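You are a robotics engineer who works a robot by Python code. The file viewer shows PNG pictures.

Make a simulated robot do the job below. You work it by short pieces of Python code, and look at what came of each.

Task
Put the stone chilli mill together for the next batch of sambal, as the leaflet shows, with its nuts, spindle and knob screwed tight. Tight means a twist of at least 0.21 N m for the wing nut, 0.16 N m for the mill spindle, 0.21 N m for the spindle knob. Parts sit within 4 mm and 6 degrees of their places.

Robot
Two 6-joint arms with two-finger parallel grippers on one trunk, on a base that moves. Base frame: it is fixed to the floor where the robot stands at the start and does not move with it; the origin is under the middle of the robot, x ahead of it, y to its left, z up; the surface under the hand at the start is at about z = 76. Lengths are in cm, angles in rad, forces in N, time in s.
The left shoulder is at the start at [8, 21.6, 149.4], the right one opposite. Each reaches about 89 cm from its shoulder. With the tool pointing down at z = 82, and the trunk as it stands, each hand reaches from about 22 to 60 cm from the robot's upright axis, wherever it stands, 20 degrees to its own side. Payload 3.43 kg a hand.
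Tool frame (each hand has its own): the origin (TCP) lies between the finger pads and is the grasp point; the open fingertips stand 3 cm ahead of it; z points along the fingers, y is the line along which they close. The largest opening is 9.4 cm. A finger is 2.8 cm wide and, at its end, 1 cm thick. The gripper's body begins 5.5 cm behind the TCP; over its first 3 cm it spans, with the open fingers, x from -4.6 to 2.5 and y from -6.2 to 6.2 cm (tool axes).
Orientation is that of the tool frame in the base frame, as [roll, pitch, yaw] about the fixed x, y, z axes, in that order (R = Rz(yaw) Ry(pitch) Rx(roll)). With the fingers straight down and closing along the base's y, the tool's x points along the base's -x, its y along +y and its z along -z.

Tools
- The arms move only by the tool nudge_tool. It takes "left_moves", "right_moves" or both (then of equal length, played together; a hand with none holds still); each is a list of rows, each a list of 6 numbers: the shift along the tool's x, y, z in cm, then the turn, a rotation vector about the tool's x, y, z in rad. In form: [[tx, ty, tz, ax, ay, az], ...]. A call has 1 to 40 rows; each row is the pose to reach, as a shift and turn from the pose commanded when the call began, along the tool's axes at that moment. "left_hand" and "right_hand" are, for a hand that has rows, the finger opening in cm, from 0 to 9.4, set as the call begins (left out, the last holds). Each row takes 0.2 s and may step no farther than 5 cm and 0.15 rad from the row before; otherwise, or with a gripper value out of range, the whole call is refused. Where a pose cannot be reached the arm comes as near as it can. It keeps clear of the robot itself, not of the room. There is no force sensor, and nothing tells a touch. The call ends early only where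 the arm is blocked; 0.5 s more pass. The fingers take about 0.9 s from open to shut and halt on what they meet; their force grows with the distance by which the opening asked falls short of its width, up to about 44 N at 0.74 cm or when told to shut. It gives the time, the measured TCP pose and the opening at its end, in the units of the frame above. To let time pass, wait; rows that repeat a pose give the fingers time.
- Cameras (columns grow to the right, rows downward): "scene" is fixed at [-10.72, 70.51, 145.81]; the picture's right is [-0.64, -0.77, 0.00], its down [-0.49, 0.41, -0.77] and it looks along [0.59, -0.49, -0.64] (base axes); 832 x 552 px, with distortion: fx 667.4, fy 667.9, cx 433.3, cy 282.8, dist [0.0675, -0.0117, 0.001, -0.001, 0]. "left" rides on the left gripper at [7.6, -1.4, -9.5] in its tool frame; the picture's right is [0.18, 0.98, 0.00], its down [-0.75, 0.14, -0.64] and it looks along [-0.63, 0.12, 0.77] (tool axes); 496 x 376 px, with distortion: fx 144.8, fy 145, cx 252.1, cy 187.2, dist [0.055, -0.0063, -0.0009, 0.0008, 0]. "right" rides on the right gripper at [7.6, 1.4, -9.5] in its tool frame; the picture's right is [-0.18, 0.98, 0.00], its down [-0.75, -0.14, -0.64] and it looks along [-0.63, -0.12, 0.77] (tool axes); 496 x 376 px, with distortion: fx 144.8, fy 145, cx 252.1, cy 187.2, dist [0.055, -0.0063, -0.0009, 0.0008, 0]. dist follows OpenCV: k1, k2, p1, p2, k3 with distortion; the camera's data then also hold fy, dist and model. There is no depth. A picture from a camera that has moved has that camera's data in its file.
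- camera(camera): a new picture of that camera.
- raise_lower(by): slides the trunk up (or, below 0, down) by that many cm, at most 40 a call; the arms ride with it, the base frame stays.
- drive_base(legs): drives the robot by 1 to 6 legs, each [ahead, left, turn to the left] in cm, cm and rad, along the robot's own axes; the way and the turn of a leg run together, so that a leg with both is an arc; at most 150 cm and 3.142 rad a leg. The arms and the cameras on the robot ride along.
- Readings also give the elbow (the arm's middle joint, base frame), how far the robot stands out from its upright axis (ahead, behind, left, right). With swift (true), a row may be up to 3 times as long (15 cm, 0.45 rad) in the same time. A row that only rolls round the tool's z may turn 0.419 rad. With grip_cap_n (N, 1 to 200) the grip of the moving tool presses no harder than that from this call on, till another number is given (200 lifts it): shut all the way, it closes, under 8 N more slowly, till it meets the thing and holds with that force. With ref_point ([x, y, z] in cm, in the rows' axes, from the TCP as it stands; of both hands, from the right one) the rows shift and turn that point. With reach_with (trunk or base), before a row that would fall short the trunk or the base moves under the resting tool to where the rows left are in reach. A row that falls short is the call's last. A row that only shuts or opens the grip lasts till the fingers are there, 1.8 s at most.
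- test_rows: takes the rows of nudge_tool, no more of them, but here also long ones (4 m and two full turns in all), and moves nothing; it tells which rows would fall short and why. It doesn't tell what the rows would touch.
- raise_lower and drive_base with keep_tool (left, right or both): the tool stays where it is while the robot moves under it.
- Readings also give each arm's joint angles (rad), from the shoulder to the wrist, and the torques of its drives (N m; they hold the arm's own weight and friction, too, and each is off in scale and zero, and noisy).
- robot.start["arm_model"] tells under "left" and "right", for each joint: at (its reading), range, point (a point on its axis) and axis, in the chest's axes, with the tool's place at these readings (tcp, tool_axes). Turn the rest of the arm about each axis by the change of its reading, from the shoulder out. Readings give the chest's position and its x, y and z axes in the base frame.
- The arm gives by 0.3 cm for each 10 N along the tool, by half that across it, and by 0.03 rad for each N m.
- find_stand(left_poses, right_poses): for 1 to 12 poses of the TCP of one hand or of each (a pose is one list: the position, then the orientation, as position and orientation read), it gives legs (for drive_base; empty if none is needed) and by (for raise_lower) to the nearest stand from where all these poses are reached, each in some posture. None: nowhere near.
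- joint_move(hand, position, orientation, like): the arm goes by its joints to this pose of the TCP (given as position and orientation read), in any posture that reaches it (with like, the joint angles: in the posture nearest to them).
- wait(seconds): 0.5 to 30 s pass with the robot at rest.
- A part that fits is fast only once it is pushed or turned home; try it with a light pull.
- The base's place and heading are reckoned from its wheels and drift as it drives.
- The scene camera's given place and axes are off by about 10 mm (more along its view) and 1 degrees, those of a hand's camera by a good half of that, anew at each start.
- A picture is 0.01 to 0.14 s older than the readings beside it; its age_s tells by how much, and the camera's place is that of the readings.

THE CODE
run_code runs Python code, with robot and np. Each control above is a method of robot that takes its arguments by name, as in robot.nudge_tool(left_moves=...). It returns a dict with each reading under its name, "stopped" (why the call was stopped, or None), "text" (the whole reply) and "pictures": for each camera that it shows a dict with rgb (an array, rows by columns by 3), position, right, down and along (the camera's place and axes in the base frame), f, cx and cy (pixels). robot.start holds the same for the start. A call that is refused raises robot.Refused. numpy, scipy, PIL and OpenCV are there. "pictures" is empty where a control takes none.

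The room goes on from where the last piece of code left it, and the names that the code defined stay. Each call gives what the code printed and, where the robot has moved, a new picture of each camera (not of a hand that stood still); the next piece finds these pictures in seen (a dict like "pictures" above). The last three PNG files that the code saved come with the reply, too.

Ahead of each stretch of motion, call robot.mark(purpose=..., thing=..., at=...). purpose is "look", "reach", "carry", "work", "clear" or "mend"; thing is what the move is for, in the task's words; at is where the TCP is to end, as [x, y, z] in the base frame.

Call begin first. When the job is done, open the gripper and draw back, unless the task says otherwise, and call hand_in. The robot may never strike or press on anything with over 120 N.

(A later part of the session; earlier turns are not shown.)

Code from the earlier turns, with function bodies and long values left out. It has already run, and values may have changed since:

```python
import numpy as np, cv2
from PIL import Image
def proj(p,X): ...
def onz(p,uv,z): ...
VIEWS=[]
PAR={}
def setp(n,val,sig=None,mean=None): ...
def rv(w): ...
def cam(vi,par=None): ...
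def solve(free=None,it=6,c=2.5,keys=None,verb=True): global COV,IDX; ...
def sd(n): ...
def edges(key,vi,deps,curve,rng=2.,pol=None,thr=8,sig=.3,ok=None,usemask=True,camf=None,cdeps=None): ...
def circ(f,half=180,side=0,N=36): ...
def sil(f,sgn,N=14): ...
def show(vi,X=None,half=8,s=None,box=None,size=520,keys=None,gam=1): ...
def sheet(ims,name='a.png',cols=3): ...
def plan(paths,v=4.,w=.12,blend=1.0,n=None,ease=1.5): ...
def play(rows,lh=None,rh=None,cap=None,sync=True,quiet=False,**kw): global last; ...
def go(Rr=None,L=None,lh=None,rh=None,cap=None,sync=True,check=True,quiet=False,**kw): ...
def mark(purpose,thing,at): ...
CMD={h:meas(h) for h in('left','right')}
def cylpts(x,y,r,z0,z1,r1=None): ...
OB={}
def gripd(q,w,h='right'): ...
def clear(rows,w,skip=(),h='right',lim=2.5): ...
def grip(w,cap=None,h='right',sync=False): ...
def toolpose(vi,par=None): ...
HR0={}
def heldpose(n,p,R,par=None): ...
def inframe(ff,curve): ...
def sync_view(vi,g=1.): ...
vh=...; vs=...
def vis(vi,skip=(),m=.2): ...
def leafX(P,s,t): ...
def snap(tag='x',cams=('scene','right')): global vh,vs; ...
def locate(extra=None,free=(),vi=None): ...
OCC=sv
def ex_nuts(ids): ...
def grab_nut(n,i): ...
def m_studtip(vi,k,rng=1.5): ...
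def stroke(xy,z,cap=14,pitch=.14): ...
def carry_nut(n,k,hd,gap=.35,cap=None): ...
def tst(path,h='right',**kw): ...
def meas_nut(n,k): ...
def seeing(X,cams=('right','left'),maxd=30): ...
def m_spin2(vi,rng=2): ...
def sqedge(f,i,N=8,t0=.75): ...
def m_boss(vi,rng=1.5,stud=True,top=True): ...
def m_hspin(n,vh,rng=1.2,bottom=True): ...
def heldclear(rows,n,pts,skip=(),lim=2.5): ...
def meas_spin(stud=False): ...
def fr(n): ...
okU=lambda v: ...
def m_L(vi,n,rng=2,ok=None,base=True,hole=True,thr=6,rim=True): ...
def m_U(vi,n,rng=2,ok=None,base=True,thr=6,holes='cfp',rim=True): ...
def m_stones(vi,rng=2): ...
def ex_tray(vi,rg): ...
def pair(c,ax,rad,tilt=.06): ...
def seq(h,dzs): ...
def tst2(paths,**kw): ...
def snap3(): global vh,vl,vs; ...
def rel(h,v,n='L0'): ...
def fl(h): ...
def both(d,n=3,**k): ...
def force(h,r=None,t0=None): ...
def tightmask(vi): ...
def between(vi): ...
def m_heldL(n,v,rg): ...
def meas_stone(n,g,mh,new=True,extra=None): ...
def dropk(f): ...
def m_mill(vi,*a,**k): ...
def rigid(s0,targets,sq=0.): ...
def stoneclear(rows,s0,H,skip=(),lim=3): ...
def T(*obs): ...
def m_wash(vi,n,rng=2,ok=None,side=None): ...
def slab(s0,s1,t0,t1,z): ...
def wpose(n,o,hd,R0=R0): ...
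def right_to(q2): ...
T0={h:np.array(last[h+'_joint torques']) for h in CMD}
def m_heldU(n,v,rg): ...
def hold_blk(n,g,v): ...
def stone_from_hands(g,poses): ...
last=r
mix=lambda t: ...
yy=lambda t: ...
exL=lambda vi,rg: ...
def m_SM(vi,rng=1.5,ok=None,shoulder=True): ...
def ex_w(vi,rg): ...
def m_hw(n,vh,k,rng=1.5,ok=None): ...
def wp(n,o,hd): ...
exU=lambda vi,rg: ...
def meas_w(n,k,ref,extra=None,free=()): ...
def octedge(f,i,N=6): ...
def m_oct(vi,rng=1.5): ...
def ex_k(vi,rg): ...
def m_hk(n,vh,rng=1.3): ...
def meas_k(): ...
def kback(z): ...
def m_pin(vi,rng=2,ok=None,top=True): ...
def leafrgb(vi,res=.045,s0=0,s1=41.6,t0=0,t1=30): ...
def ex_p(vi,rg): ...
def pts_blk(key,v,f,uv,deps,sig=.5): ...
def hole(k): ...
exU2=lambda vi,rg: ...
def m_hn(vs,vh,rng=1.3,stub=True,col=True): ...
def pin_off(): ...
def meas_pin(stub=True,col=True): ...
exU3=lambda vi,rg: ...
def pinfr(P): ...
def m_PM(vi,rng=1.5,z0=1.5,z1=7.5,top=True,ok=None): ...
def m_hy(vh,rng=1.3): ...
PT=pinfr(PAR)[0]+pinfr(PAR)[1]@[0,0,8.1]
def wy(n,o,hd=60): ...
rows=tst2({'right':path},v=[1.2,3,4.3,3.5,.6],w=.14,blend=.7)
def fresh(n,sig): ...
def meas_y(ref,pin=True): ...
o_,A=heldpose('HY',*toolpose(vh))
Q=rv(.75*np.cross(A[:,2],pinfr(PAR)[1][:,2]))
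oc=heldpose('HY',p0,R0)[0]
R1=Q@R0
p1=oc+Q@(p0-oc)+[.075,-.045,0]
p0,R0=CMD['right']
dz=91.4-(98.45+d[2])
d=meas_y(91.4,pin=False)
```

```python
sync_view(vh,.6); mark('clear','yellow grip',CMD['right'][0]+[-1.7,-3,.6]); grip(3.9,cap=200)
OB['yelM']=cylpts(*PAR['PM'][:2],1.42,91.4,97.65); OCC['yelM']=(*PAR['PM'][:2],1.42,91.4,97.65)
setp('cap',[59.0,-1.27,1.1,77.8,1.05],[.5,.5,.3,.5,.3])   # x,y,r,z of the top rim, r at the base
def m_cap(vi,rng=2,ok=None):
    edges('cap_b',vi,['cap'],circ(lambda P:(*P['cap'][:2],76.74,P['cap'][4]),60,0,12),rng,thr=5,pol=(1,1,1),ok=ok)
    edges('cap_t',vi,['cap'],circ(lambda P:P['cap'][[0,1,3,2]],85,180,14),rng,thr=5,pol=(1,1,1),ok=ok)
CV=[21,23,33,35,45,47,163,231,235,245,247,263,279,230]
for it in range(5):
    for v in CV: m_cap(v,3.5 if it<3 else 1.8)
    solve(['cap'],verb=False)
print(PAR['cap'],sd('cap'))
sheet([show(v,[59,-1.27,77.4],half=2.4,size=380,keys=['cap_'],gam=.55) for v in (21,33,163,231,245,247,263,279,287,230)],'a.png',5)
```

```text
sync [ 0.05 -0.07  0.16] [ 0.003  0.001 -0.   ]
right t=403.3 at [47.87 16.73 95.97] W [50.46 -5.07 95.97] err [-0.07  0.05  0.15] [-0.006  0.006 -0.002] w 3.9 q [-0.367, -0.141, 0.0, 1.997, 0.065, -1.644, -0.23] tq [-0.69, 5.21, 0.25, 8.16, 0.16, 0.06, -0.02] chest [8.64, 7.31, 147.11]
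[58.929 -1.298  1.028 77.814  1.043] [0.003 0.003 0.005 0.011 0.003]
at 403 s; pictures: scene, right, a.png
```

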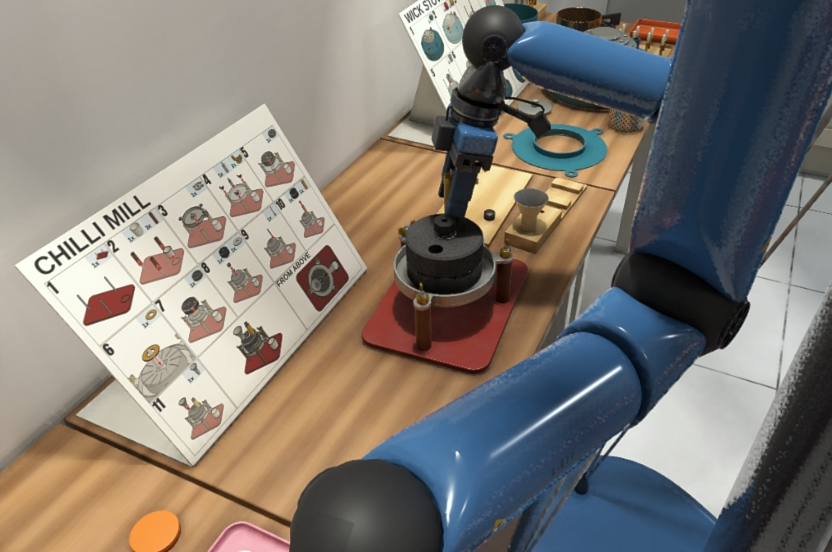

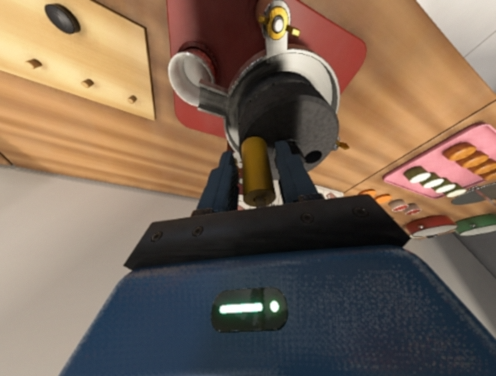

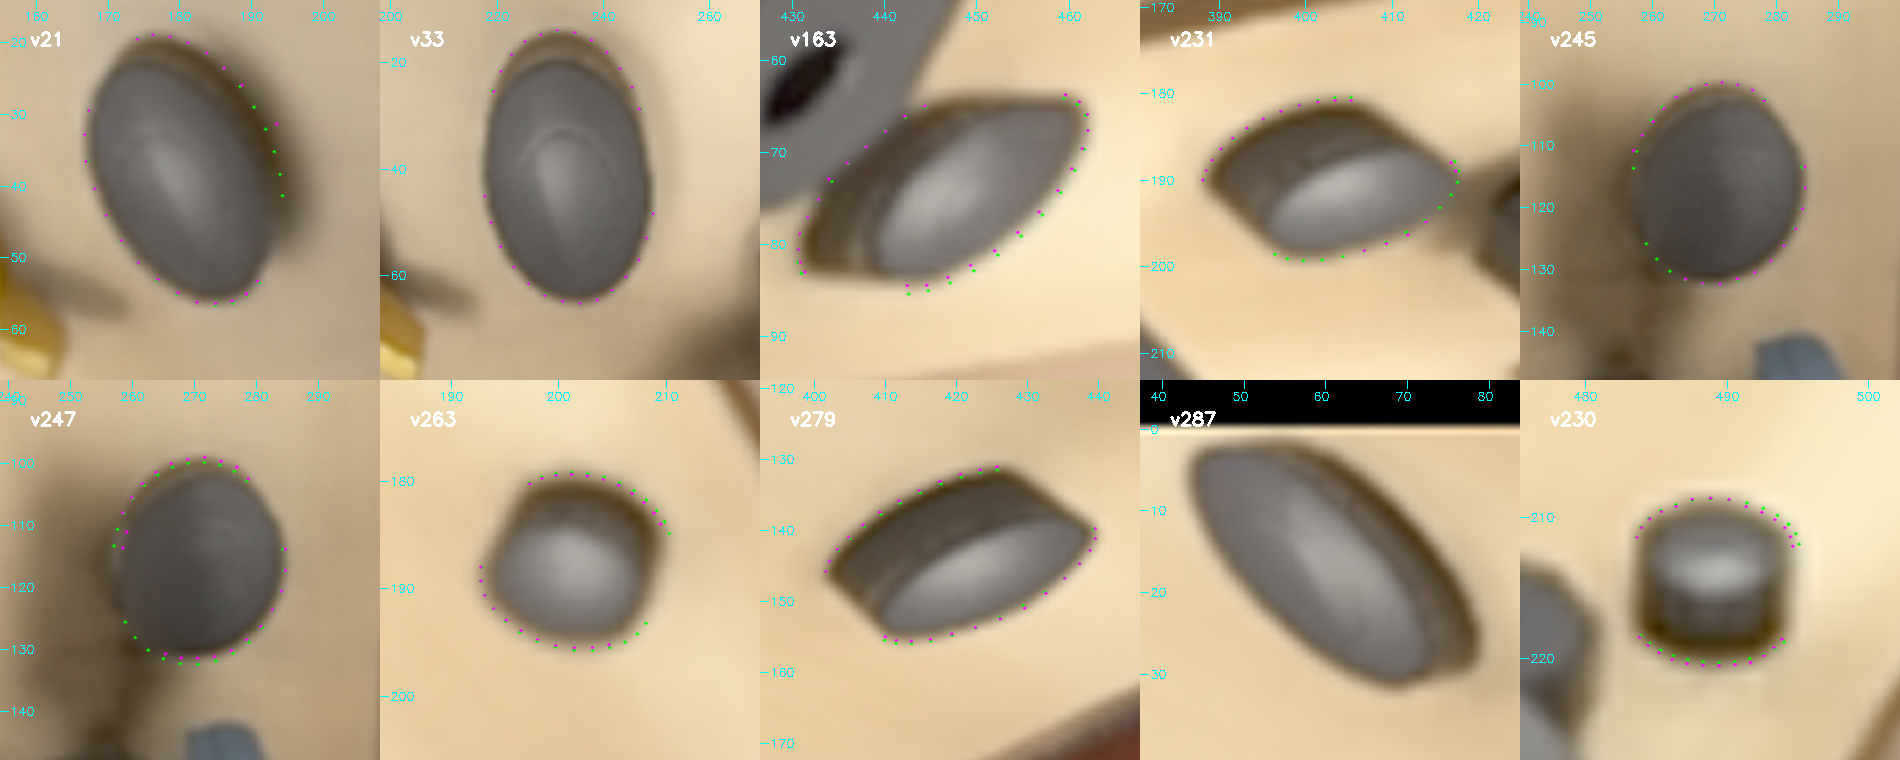

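```python
import inspect
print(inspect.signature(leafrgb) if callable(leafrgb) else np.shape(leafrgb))
snap()
Image.fromarray(VIEWS[vs]['rgb']).resize((1664,1104),Image.LANCZOS).save('a.png')
Image.fromarray(VIEWS[vh]['rgb']).resize((1488,1128),Image.LANCZOS).save('b.png')
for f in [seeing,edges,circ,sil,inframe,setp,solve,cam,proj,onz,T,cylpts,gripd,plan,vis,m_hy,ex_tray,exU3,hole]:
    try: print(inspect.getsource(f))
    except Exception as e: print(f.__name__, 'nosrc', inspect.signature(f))
```

```text
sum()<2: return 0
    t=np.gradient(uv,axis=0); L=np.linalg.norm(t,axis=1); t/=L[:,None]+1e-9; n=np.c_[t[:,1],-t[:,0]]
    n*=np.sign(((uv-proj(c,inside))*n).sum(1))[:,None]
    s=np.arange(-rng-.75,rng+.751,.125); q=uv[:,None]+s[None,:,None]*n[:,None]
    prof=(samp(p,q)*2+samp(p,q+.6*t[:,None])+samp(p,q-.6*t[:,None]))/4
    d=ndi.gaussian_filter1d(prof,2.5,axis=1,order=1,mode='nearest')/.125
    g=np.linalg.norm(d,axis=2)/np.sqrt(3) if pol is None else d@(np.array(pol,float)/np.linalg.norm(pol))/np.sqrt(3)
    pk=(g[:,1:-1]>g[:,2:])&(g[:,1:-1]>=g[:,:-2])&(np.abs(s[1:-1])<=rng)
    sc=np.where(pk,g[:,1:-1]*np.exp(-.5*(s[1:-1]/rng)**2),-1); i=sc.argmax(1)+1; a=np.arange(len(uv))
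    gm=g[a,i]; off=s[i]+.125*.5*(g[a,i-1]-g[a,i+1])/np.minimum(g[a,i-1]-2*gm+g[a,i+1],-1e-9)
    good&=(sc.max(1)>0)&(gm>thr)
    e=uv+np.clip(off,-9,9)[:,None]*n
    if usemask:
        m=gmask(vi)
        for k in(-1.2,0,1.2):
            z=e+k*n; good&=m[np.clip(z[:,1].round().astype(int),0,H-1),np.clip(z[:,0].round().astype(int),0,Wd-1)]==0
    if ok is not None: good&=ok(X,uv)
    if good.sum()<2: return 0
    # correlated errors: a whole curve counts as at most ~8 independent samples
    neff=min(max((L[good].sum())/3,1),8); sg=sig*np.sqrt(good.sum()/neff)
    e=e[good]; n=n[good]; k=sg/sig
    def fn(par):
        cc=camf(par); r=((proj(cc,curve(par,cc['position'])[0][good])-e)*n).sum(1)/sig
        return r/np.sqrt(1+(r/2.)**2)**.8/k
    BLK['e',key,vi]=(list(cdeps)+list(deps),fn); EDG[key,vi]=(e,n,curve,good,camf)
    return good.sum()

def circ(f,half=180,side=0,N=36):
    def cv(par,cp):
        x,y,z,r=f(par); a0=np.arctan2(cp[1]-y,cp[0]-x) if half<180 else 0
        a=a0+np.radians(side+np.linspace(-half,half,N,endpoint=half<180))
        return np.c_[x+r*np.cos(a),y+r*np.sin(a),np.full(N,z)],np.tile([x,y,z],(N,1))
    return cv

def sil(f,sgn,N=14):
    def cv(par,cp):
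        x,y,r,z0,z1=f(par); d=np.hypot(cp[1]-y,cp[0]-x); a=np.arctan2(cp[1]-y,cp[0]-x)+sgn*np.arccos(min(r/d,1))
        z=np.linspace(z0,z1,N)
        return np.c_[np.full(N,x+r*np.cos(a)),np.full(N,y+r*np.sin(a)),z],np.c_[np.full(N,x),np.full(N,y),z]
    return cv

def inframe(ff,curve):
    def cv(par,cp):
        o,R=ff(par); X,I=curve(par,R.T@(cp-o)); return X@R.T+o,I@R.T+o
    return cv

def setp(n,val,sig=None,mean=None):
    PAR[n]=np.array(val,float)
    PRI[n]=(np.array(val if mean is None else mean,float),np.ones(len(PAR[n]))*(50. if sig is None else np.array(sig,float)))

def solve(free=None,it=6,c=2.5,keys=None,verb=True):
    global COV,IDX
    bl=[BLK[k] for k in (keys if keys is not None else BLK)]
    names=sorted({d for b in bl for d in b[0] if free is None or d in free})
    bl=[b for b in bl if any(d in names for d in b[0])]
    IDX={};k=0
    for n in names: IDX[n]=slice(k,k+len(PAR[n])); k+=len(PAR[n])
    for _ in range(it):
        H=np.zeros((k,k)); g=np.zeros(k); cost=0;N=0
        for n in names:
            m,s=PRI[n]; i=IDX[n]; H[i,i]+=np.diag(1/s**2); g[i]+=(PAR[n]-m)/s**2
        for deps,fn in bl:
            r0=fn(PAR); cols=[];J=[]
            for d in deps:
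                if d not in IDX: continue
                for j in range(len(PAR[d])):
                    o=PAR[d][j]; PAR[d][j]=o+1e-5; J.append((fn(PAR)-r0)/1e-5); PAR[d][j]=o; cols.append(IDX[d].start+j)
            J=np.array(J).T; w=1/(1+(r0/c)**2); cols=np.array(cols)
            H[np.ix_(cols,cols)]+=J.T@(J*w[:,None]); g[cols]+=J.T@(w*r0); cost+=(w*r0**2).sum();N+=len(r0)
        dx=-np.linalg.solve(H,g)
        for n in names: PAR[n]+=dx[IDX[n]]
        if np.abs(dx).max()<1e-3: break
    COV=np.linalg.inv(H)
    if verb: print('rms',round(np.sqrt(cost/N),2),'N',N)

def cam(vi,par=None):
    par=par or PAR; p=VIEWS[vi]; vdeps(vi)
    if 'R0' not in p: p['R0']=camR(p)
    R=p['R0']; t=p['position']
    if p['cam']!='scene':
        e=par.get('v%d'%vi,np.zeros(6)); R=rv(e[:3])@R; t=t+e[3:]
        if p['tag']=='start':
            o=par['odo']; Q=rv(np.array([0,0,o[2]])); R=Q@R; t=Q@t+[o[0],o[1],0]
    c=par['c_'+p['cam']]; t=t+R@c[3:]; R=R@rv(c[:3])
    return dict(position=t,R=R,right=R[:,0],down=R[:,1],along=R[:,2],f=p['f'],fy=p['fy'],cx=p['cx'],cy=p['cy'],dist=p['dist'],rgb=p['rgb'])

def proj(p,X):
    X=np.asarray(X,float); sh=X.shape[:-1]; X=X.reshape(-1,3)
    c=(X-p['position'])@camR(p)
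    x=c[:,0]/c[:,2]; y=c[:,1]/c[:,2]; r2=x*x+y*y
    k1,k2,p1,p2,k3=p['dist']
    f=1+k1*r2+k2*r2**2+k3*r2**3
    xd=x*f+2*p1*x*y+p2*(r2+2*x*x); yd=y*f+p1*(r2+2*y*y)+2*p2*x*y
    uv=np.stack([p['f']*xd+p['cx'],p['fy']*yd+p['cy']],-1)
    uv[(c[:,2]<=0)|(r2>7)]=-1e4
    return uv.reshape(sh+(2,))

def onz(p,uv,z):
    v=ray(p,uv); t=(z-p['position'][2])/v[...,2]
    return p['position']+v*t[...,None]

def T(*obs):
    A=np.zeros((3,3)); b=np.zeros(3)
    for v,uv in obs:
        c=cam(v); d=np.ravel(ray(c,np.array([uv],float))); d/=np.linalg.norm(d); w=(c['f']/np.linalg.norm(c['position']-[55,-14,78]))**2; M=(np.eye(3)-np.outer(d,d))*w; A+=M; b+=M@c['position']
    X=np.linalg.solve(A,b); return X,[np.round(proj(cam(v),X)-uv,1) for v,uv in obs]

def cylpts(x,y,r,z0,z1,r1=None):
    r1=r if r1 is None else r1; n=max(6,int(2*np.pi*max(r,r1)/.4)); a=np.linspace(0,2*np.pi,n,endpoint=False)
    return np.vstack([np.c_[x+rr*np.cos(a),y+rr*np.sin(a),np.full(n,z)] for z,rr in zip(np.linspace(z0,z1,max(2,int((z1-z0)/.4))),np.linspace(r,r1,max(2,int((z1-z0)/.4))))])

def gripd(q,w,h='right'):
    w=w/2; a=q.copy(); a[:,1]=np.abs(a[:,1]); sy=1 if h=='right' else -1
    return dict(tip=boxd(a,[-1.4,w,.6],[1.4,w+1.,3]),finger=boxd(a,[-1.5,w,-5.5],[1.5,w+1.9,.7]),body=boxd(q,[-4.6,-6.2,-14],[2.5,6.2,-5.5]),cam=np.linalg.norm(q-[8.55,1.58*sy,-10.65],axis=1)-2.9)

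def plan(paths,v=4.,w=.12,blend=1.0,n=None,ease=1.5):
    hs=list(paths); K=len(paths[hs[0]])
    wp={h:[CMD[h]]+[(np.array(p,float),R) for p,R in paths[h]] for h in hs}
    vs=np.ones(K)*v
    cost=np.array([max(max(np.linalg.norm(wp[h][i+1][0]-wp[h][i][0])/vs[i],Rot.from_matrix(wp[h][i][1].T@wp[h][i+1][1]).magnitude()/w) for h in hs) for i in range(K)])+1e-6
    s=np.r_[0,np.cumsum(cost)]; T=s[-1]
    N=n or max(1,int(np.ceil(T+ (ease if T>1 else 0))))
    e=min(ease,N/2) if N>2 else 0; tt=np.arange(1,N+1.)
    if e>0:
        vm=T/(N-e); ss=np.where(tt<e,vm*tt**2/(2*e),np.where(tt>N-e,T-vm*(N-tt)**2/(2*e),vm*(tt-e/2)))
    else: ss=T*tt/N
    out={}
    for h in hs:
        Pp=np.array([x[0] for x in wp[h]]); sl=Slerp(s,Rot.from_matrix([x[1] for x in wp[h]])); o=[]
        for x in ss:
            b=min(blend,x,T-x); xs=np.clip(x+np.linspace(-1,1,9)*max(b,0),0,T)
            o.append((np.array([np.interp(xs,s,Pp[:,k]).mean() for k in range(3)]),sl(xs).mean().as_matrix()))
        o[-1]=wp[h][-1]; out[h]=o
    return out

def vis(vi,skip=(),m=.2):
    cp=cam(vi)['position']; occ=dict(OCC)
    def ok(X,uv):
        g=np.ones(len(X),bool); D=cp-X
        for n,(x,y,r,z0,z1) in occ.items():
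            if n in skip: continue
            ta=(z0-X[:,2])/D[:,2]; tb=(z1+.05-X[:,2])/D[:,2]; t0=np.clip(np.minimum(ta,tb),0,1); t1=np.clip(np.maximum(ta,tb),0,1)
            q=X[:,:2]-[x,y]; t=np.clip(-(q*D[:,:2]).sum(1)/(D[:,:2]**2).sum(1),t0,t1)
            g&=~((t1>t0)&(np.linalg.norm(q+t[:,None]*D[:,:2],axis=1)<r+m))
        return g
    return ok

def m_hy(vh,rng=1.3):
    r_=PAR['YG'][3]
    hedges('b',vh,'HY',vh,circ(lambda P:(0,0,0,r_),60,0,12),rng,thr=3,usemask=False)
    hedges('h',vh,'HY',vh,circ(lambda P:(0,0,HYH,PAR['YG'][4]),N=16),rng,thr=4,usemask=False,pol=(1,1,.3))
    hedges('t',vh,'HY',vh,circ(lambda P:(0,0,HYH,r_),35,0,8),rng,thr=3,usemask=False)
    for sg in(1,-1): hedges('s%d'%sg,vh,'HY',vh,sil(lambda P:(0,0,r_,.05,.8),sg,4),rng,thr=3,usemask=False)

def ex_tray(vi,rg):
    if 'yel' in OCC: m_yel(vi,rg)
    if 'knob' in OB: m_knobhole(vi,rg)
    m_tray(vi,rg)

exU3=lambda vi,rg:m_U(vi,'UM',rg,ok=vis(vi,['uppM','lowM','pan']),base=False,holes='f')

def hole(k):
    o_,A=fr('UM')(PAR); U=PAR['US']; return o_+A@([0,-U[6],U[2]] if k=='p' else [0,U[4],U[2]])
at 403 s; pictures: a.png, b.png
```

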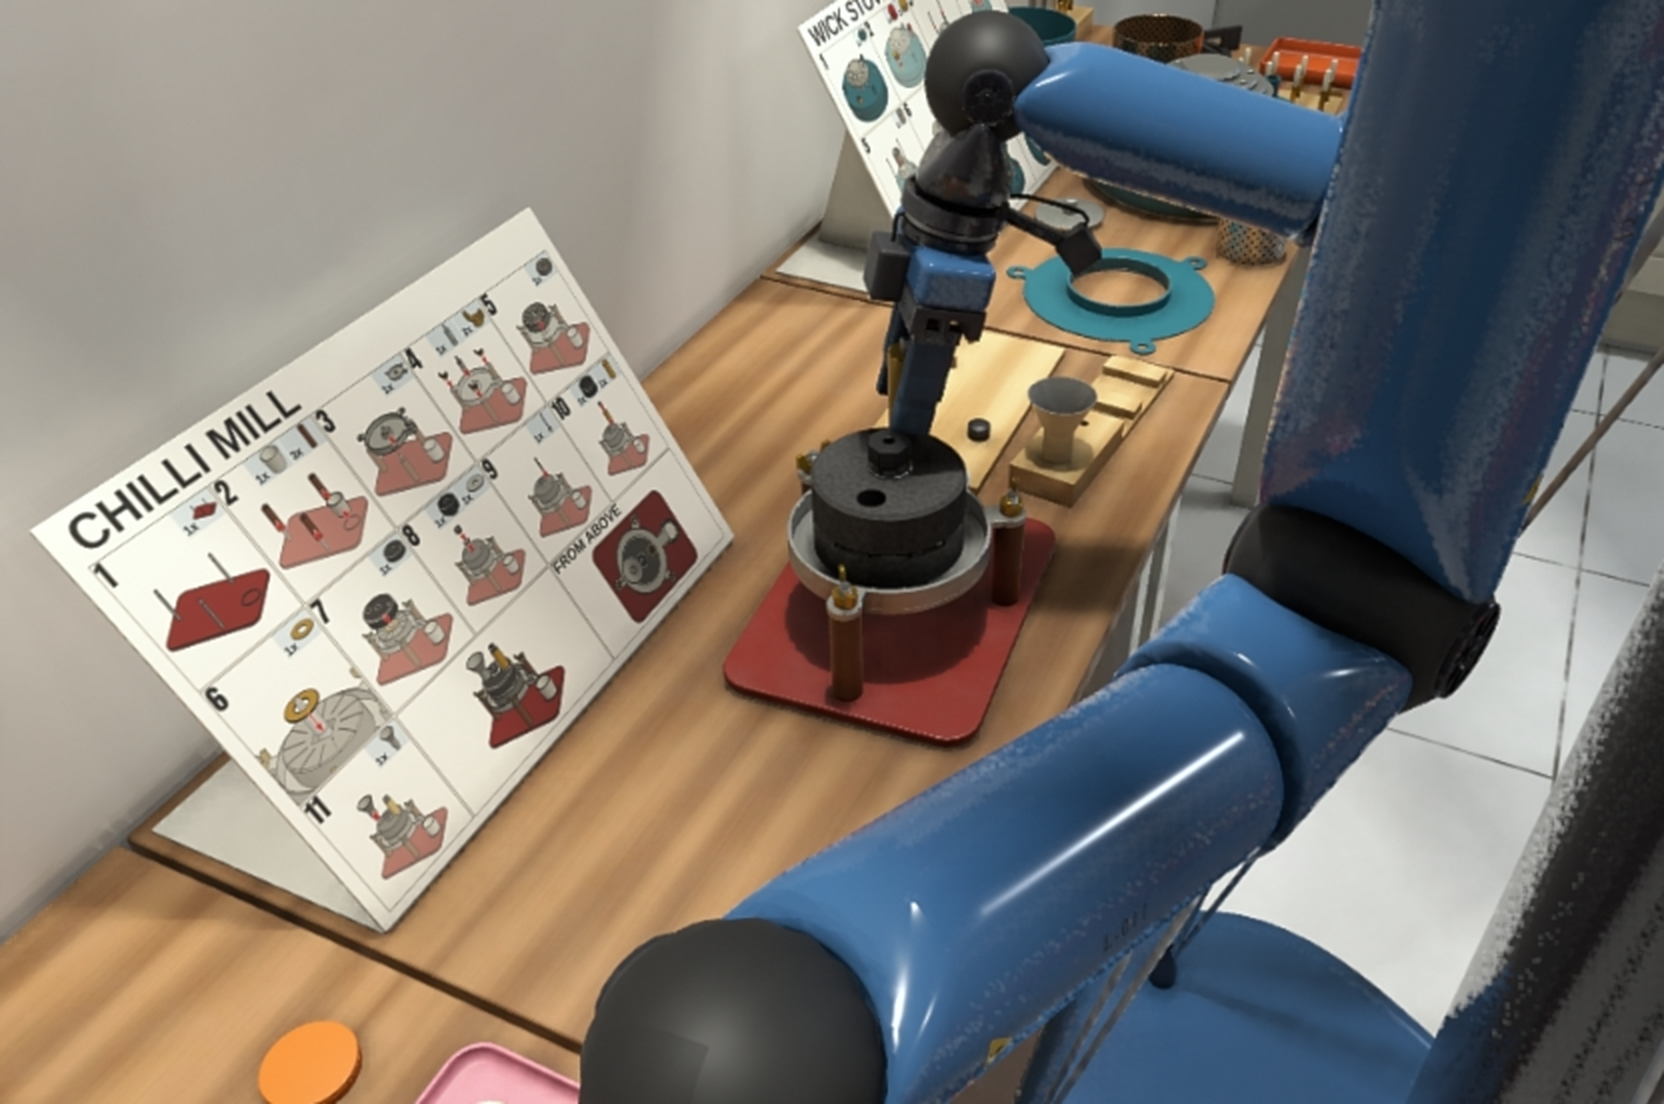

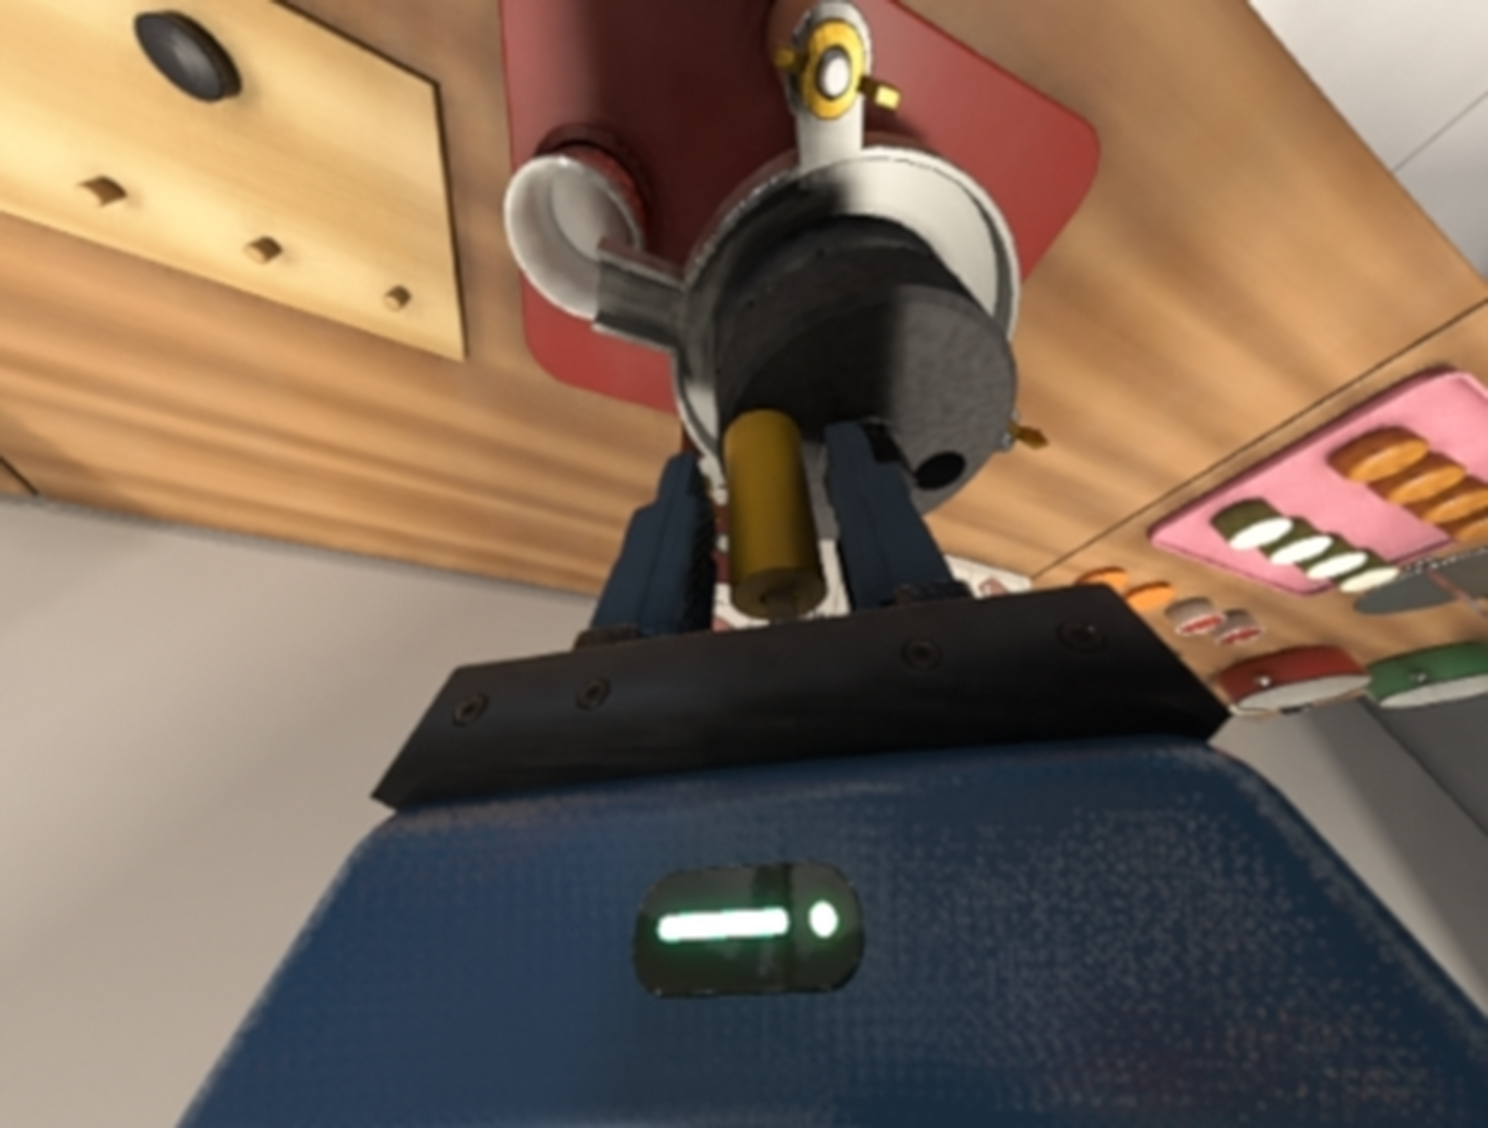

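```python
print(type(leafrgb), getattr(leafrgb,'shape',None))
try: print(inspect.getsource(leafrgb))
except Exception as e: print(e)
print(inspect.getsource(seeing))
print(PAR['cap'],sd('cap') if 'cap' in IDX else '')
print(seeing(np.r_[PAR['cap'][:2],77.3]))
print(seeing(np.array([50.62,-2.37,82])))
print({k:np.round(v,2) for k,v in OCC.items()})
print(list(OB))
```

```text
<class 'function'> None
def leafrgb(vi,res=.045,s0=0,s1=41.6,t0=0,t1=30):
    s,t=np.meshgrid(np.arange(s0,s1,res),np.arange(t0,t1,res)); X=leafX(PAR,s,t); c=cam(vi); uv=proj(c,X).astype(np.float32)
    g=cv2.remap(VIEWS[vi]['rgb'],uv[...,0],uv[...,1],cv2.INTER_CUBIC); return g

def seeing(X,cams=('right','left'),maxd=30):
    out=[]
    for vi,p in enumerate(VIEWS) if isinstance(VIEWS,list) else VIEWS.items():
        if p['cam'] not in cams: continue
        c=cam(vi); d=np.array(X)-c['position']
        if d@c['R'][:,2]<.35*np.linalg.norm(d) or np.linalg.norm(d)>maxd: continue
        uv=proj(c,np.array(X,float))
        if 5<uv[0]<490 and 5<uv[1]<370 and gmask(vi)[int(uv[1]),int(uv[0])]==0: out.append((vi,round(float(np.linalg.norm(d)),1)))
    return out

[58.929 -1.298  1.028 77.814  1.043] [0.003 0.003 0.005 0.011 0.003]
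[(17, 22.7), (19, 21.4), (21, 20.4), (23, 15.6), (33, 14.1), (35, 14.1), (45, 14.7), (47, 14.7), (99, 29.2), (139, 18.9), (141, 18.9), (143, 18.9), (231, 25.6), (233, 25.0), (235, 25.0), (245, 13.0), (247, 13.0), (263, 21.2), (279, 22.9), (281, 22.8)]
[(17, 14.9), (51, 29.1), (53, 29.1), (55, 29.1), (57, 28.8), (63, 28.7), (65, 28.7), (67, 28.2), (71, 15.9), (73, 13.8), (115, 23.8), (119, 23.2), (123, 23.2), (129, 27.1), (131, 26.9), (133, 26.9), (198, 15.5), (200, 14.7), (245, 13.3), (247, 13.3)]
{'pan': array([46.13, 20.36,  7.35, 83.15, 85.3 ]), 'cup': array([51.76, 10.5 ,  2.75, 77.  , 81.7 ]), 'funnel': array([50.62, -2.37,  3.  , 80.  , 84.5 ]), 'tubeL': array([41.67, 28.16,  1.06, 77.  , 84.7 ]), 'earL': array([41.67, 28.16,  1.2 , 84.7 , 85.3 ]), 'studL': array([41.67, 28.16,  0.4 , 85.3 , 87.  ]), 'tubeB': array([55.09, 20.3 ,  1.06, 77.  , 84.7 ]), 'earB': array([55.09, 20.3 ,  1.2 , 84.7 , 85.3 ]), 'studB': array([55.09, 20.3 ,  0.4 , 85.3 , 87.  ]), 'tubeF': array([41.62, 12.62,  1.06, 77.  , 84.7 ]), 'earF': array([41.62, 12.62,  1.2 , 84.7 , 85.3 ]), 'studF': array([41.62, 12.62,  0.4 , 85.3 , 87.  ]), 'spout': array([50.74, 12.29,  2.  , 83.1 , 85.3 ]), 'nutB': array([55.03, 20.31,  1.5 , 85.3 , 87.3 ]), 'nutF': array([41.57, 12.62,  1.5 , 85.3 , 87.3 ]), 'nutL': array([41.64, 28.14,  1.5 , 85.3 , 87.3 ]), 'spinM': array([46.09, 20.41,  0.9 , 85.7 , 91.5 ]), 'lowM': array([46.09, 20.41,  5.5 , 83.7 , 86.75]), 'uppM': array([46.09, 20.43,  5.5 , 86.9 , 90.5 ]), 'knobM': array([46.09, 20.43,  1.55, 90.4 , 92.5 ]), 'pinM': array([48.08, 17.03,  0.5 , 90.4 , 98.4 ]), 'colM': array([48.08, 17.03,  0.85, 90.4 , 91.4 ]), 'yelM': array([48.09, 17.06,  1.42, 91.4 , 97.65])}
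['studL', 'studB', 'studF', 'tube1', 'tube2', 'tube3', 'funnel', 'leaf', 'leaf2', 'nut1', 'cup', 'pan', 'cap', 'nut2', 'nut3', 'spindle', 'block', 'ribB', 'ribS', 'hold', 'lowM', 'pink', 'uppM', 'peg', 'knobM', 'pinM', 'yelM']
at 403 s; pictures: none, as the robot has not moved
```

```python
lv=seeing(leafX(PAR,np.array(30.),np.array(18.)),maxd=45); print(lv)
sc=[i for i,p in (enumerate(VIEWS) if isinstance(VIEWS,list) else VIEWS.items()) if p['cam']=='scene']
print(len(sc))
g=np.median([leafrgb(i,res=.025).astype(np.float32) for i in sc[-40:]],axis=0).astype(np.uint8)
Image.fromarray(g).save('a.png')
Xc=np.r_[PAR['cap'][:2],77.3]
sheet([show(v,Xc,half=2.2,size=480,keys=[],gam=.6) for v in [23,33,45,139,245,247,263,vs]],'b.png',4)
sheet([show(v,[50.62,-2.37,81],half=6,size=480,keys=[],gam=.8) for v in [17,71,73,115,198,200,245,231,163,111,249,vs]],'c.png',4)
```

```text
[(5, 40.4), (8, 35.4), (25, 40.9), (27, 40.7), (29, 40.4), (75, 40.0), (77, 39.8), (79, 39.8), (81, 39.7), (83, 39.7), (85, 39.6), (157, 35.8)]
136
at 403 s; pictures: a.png, b.png, c.png
```

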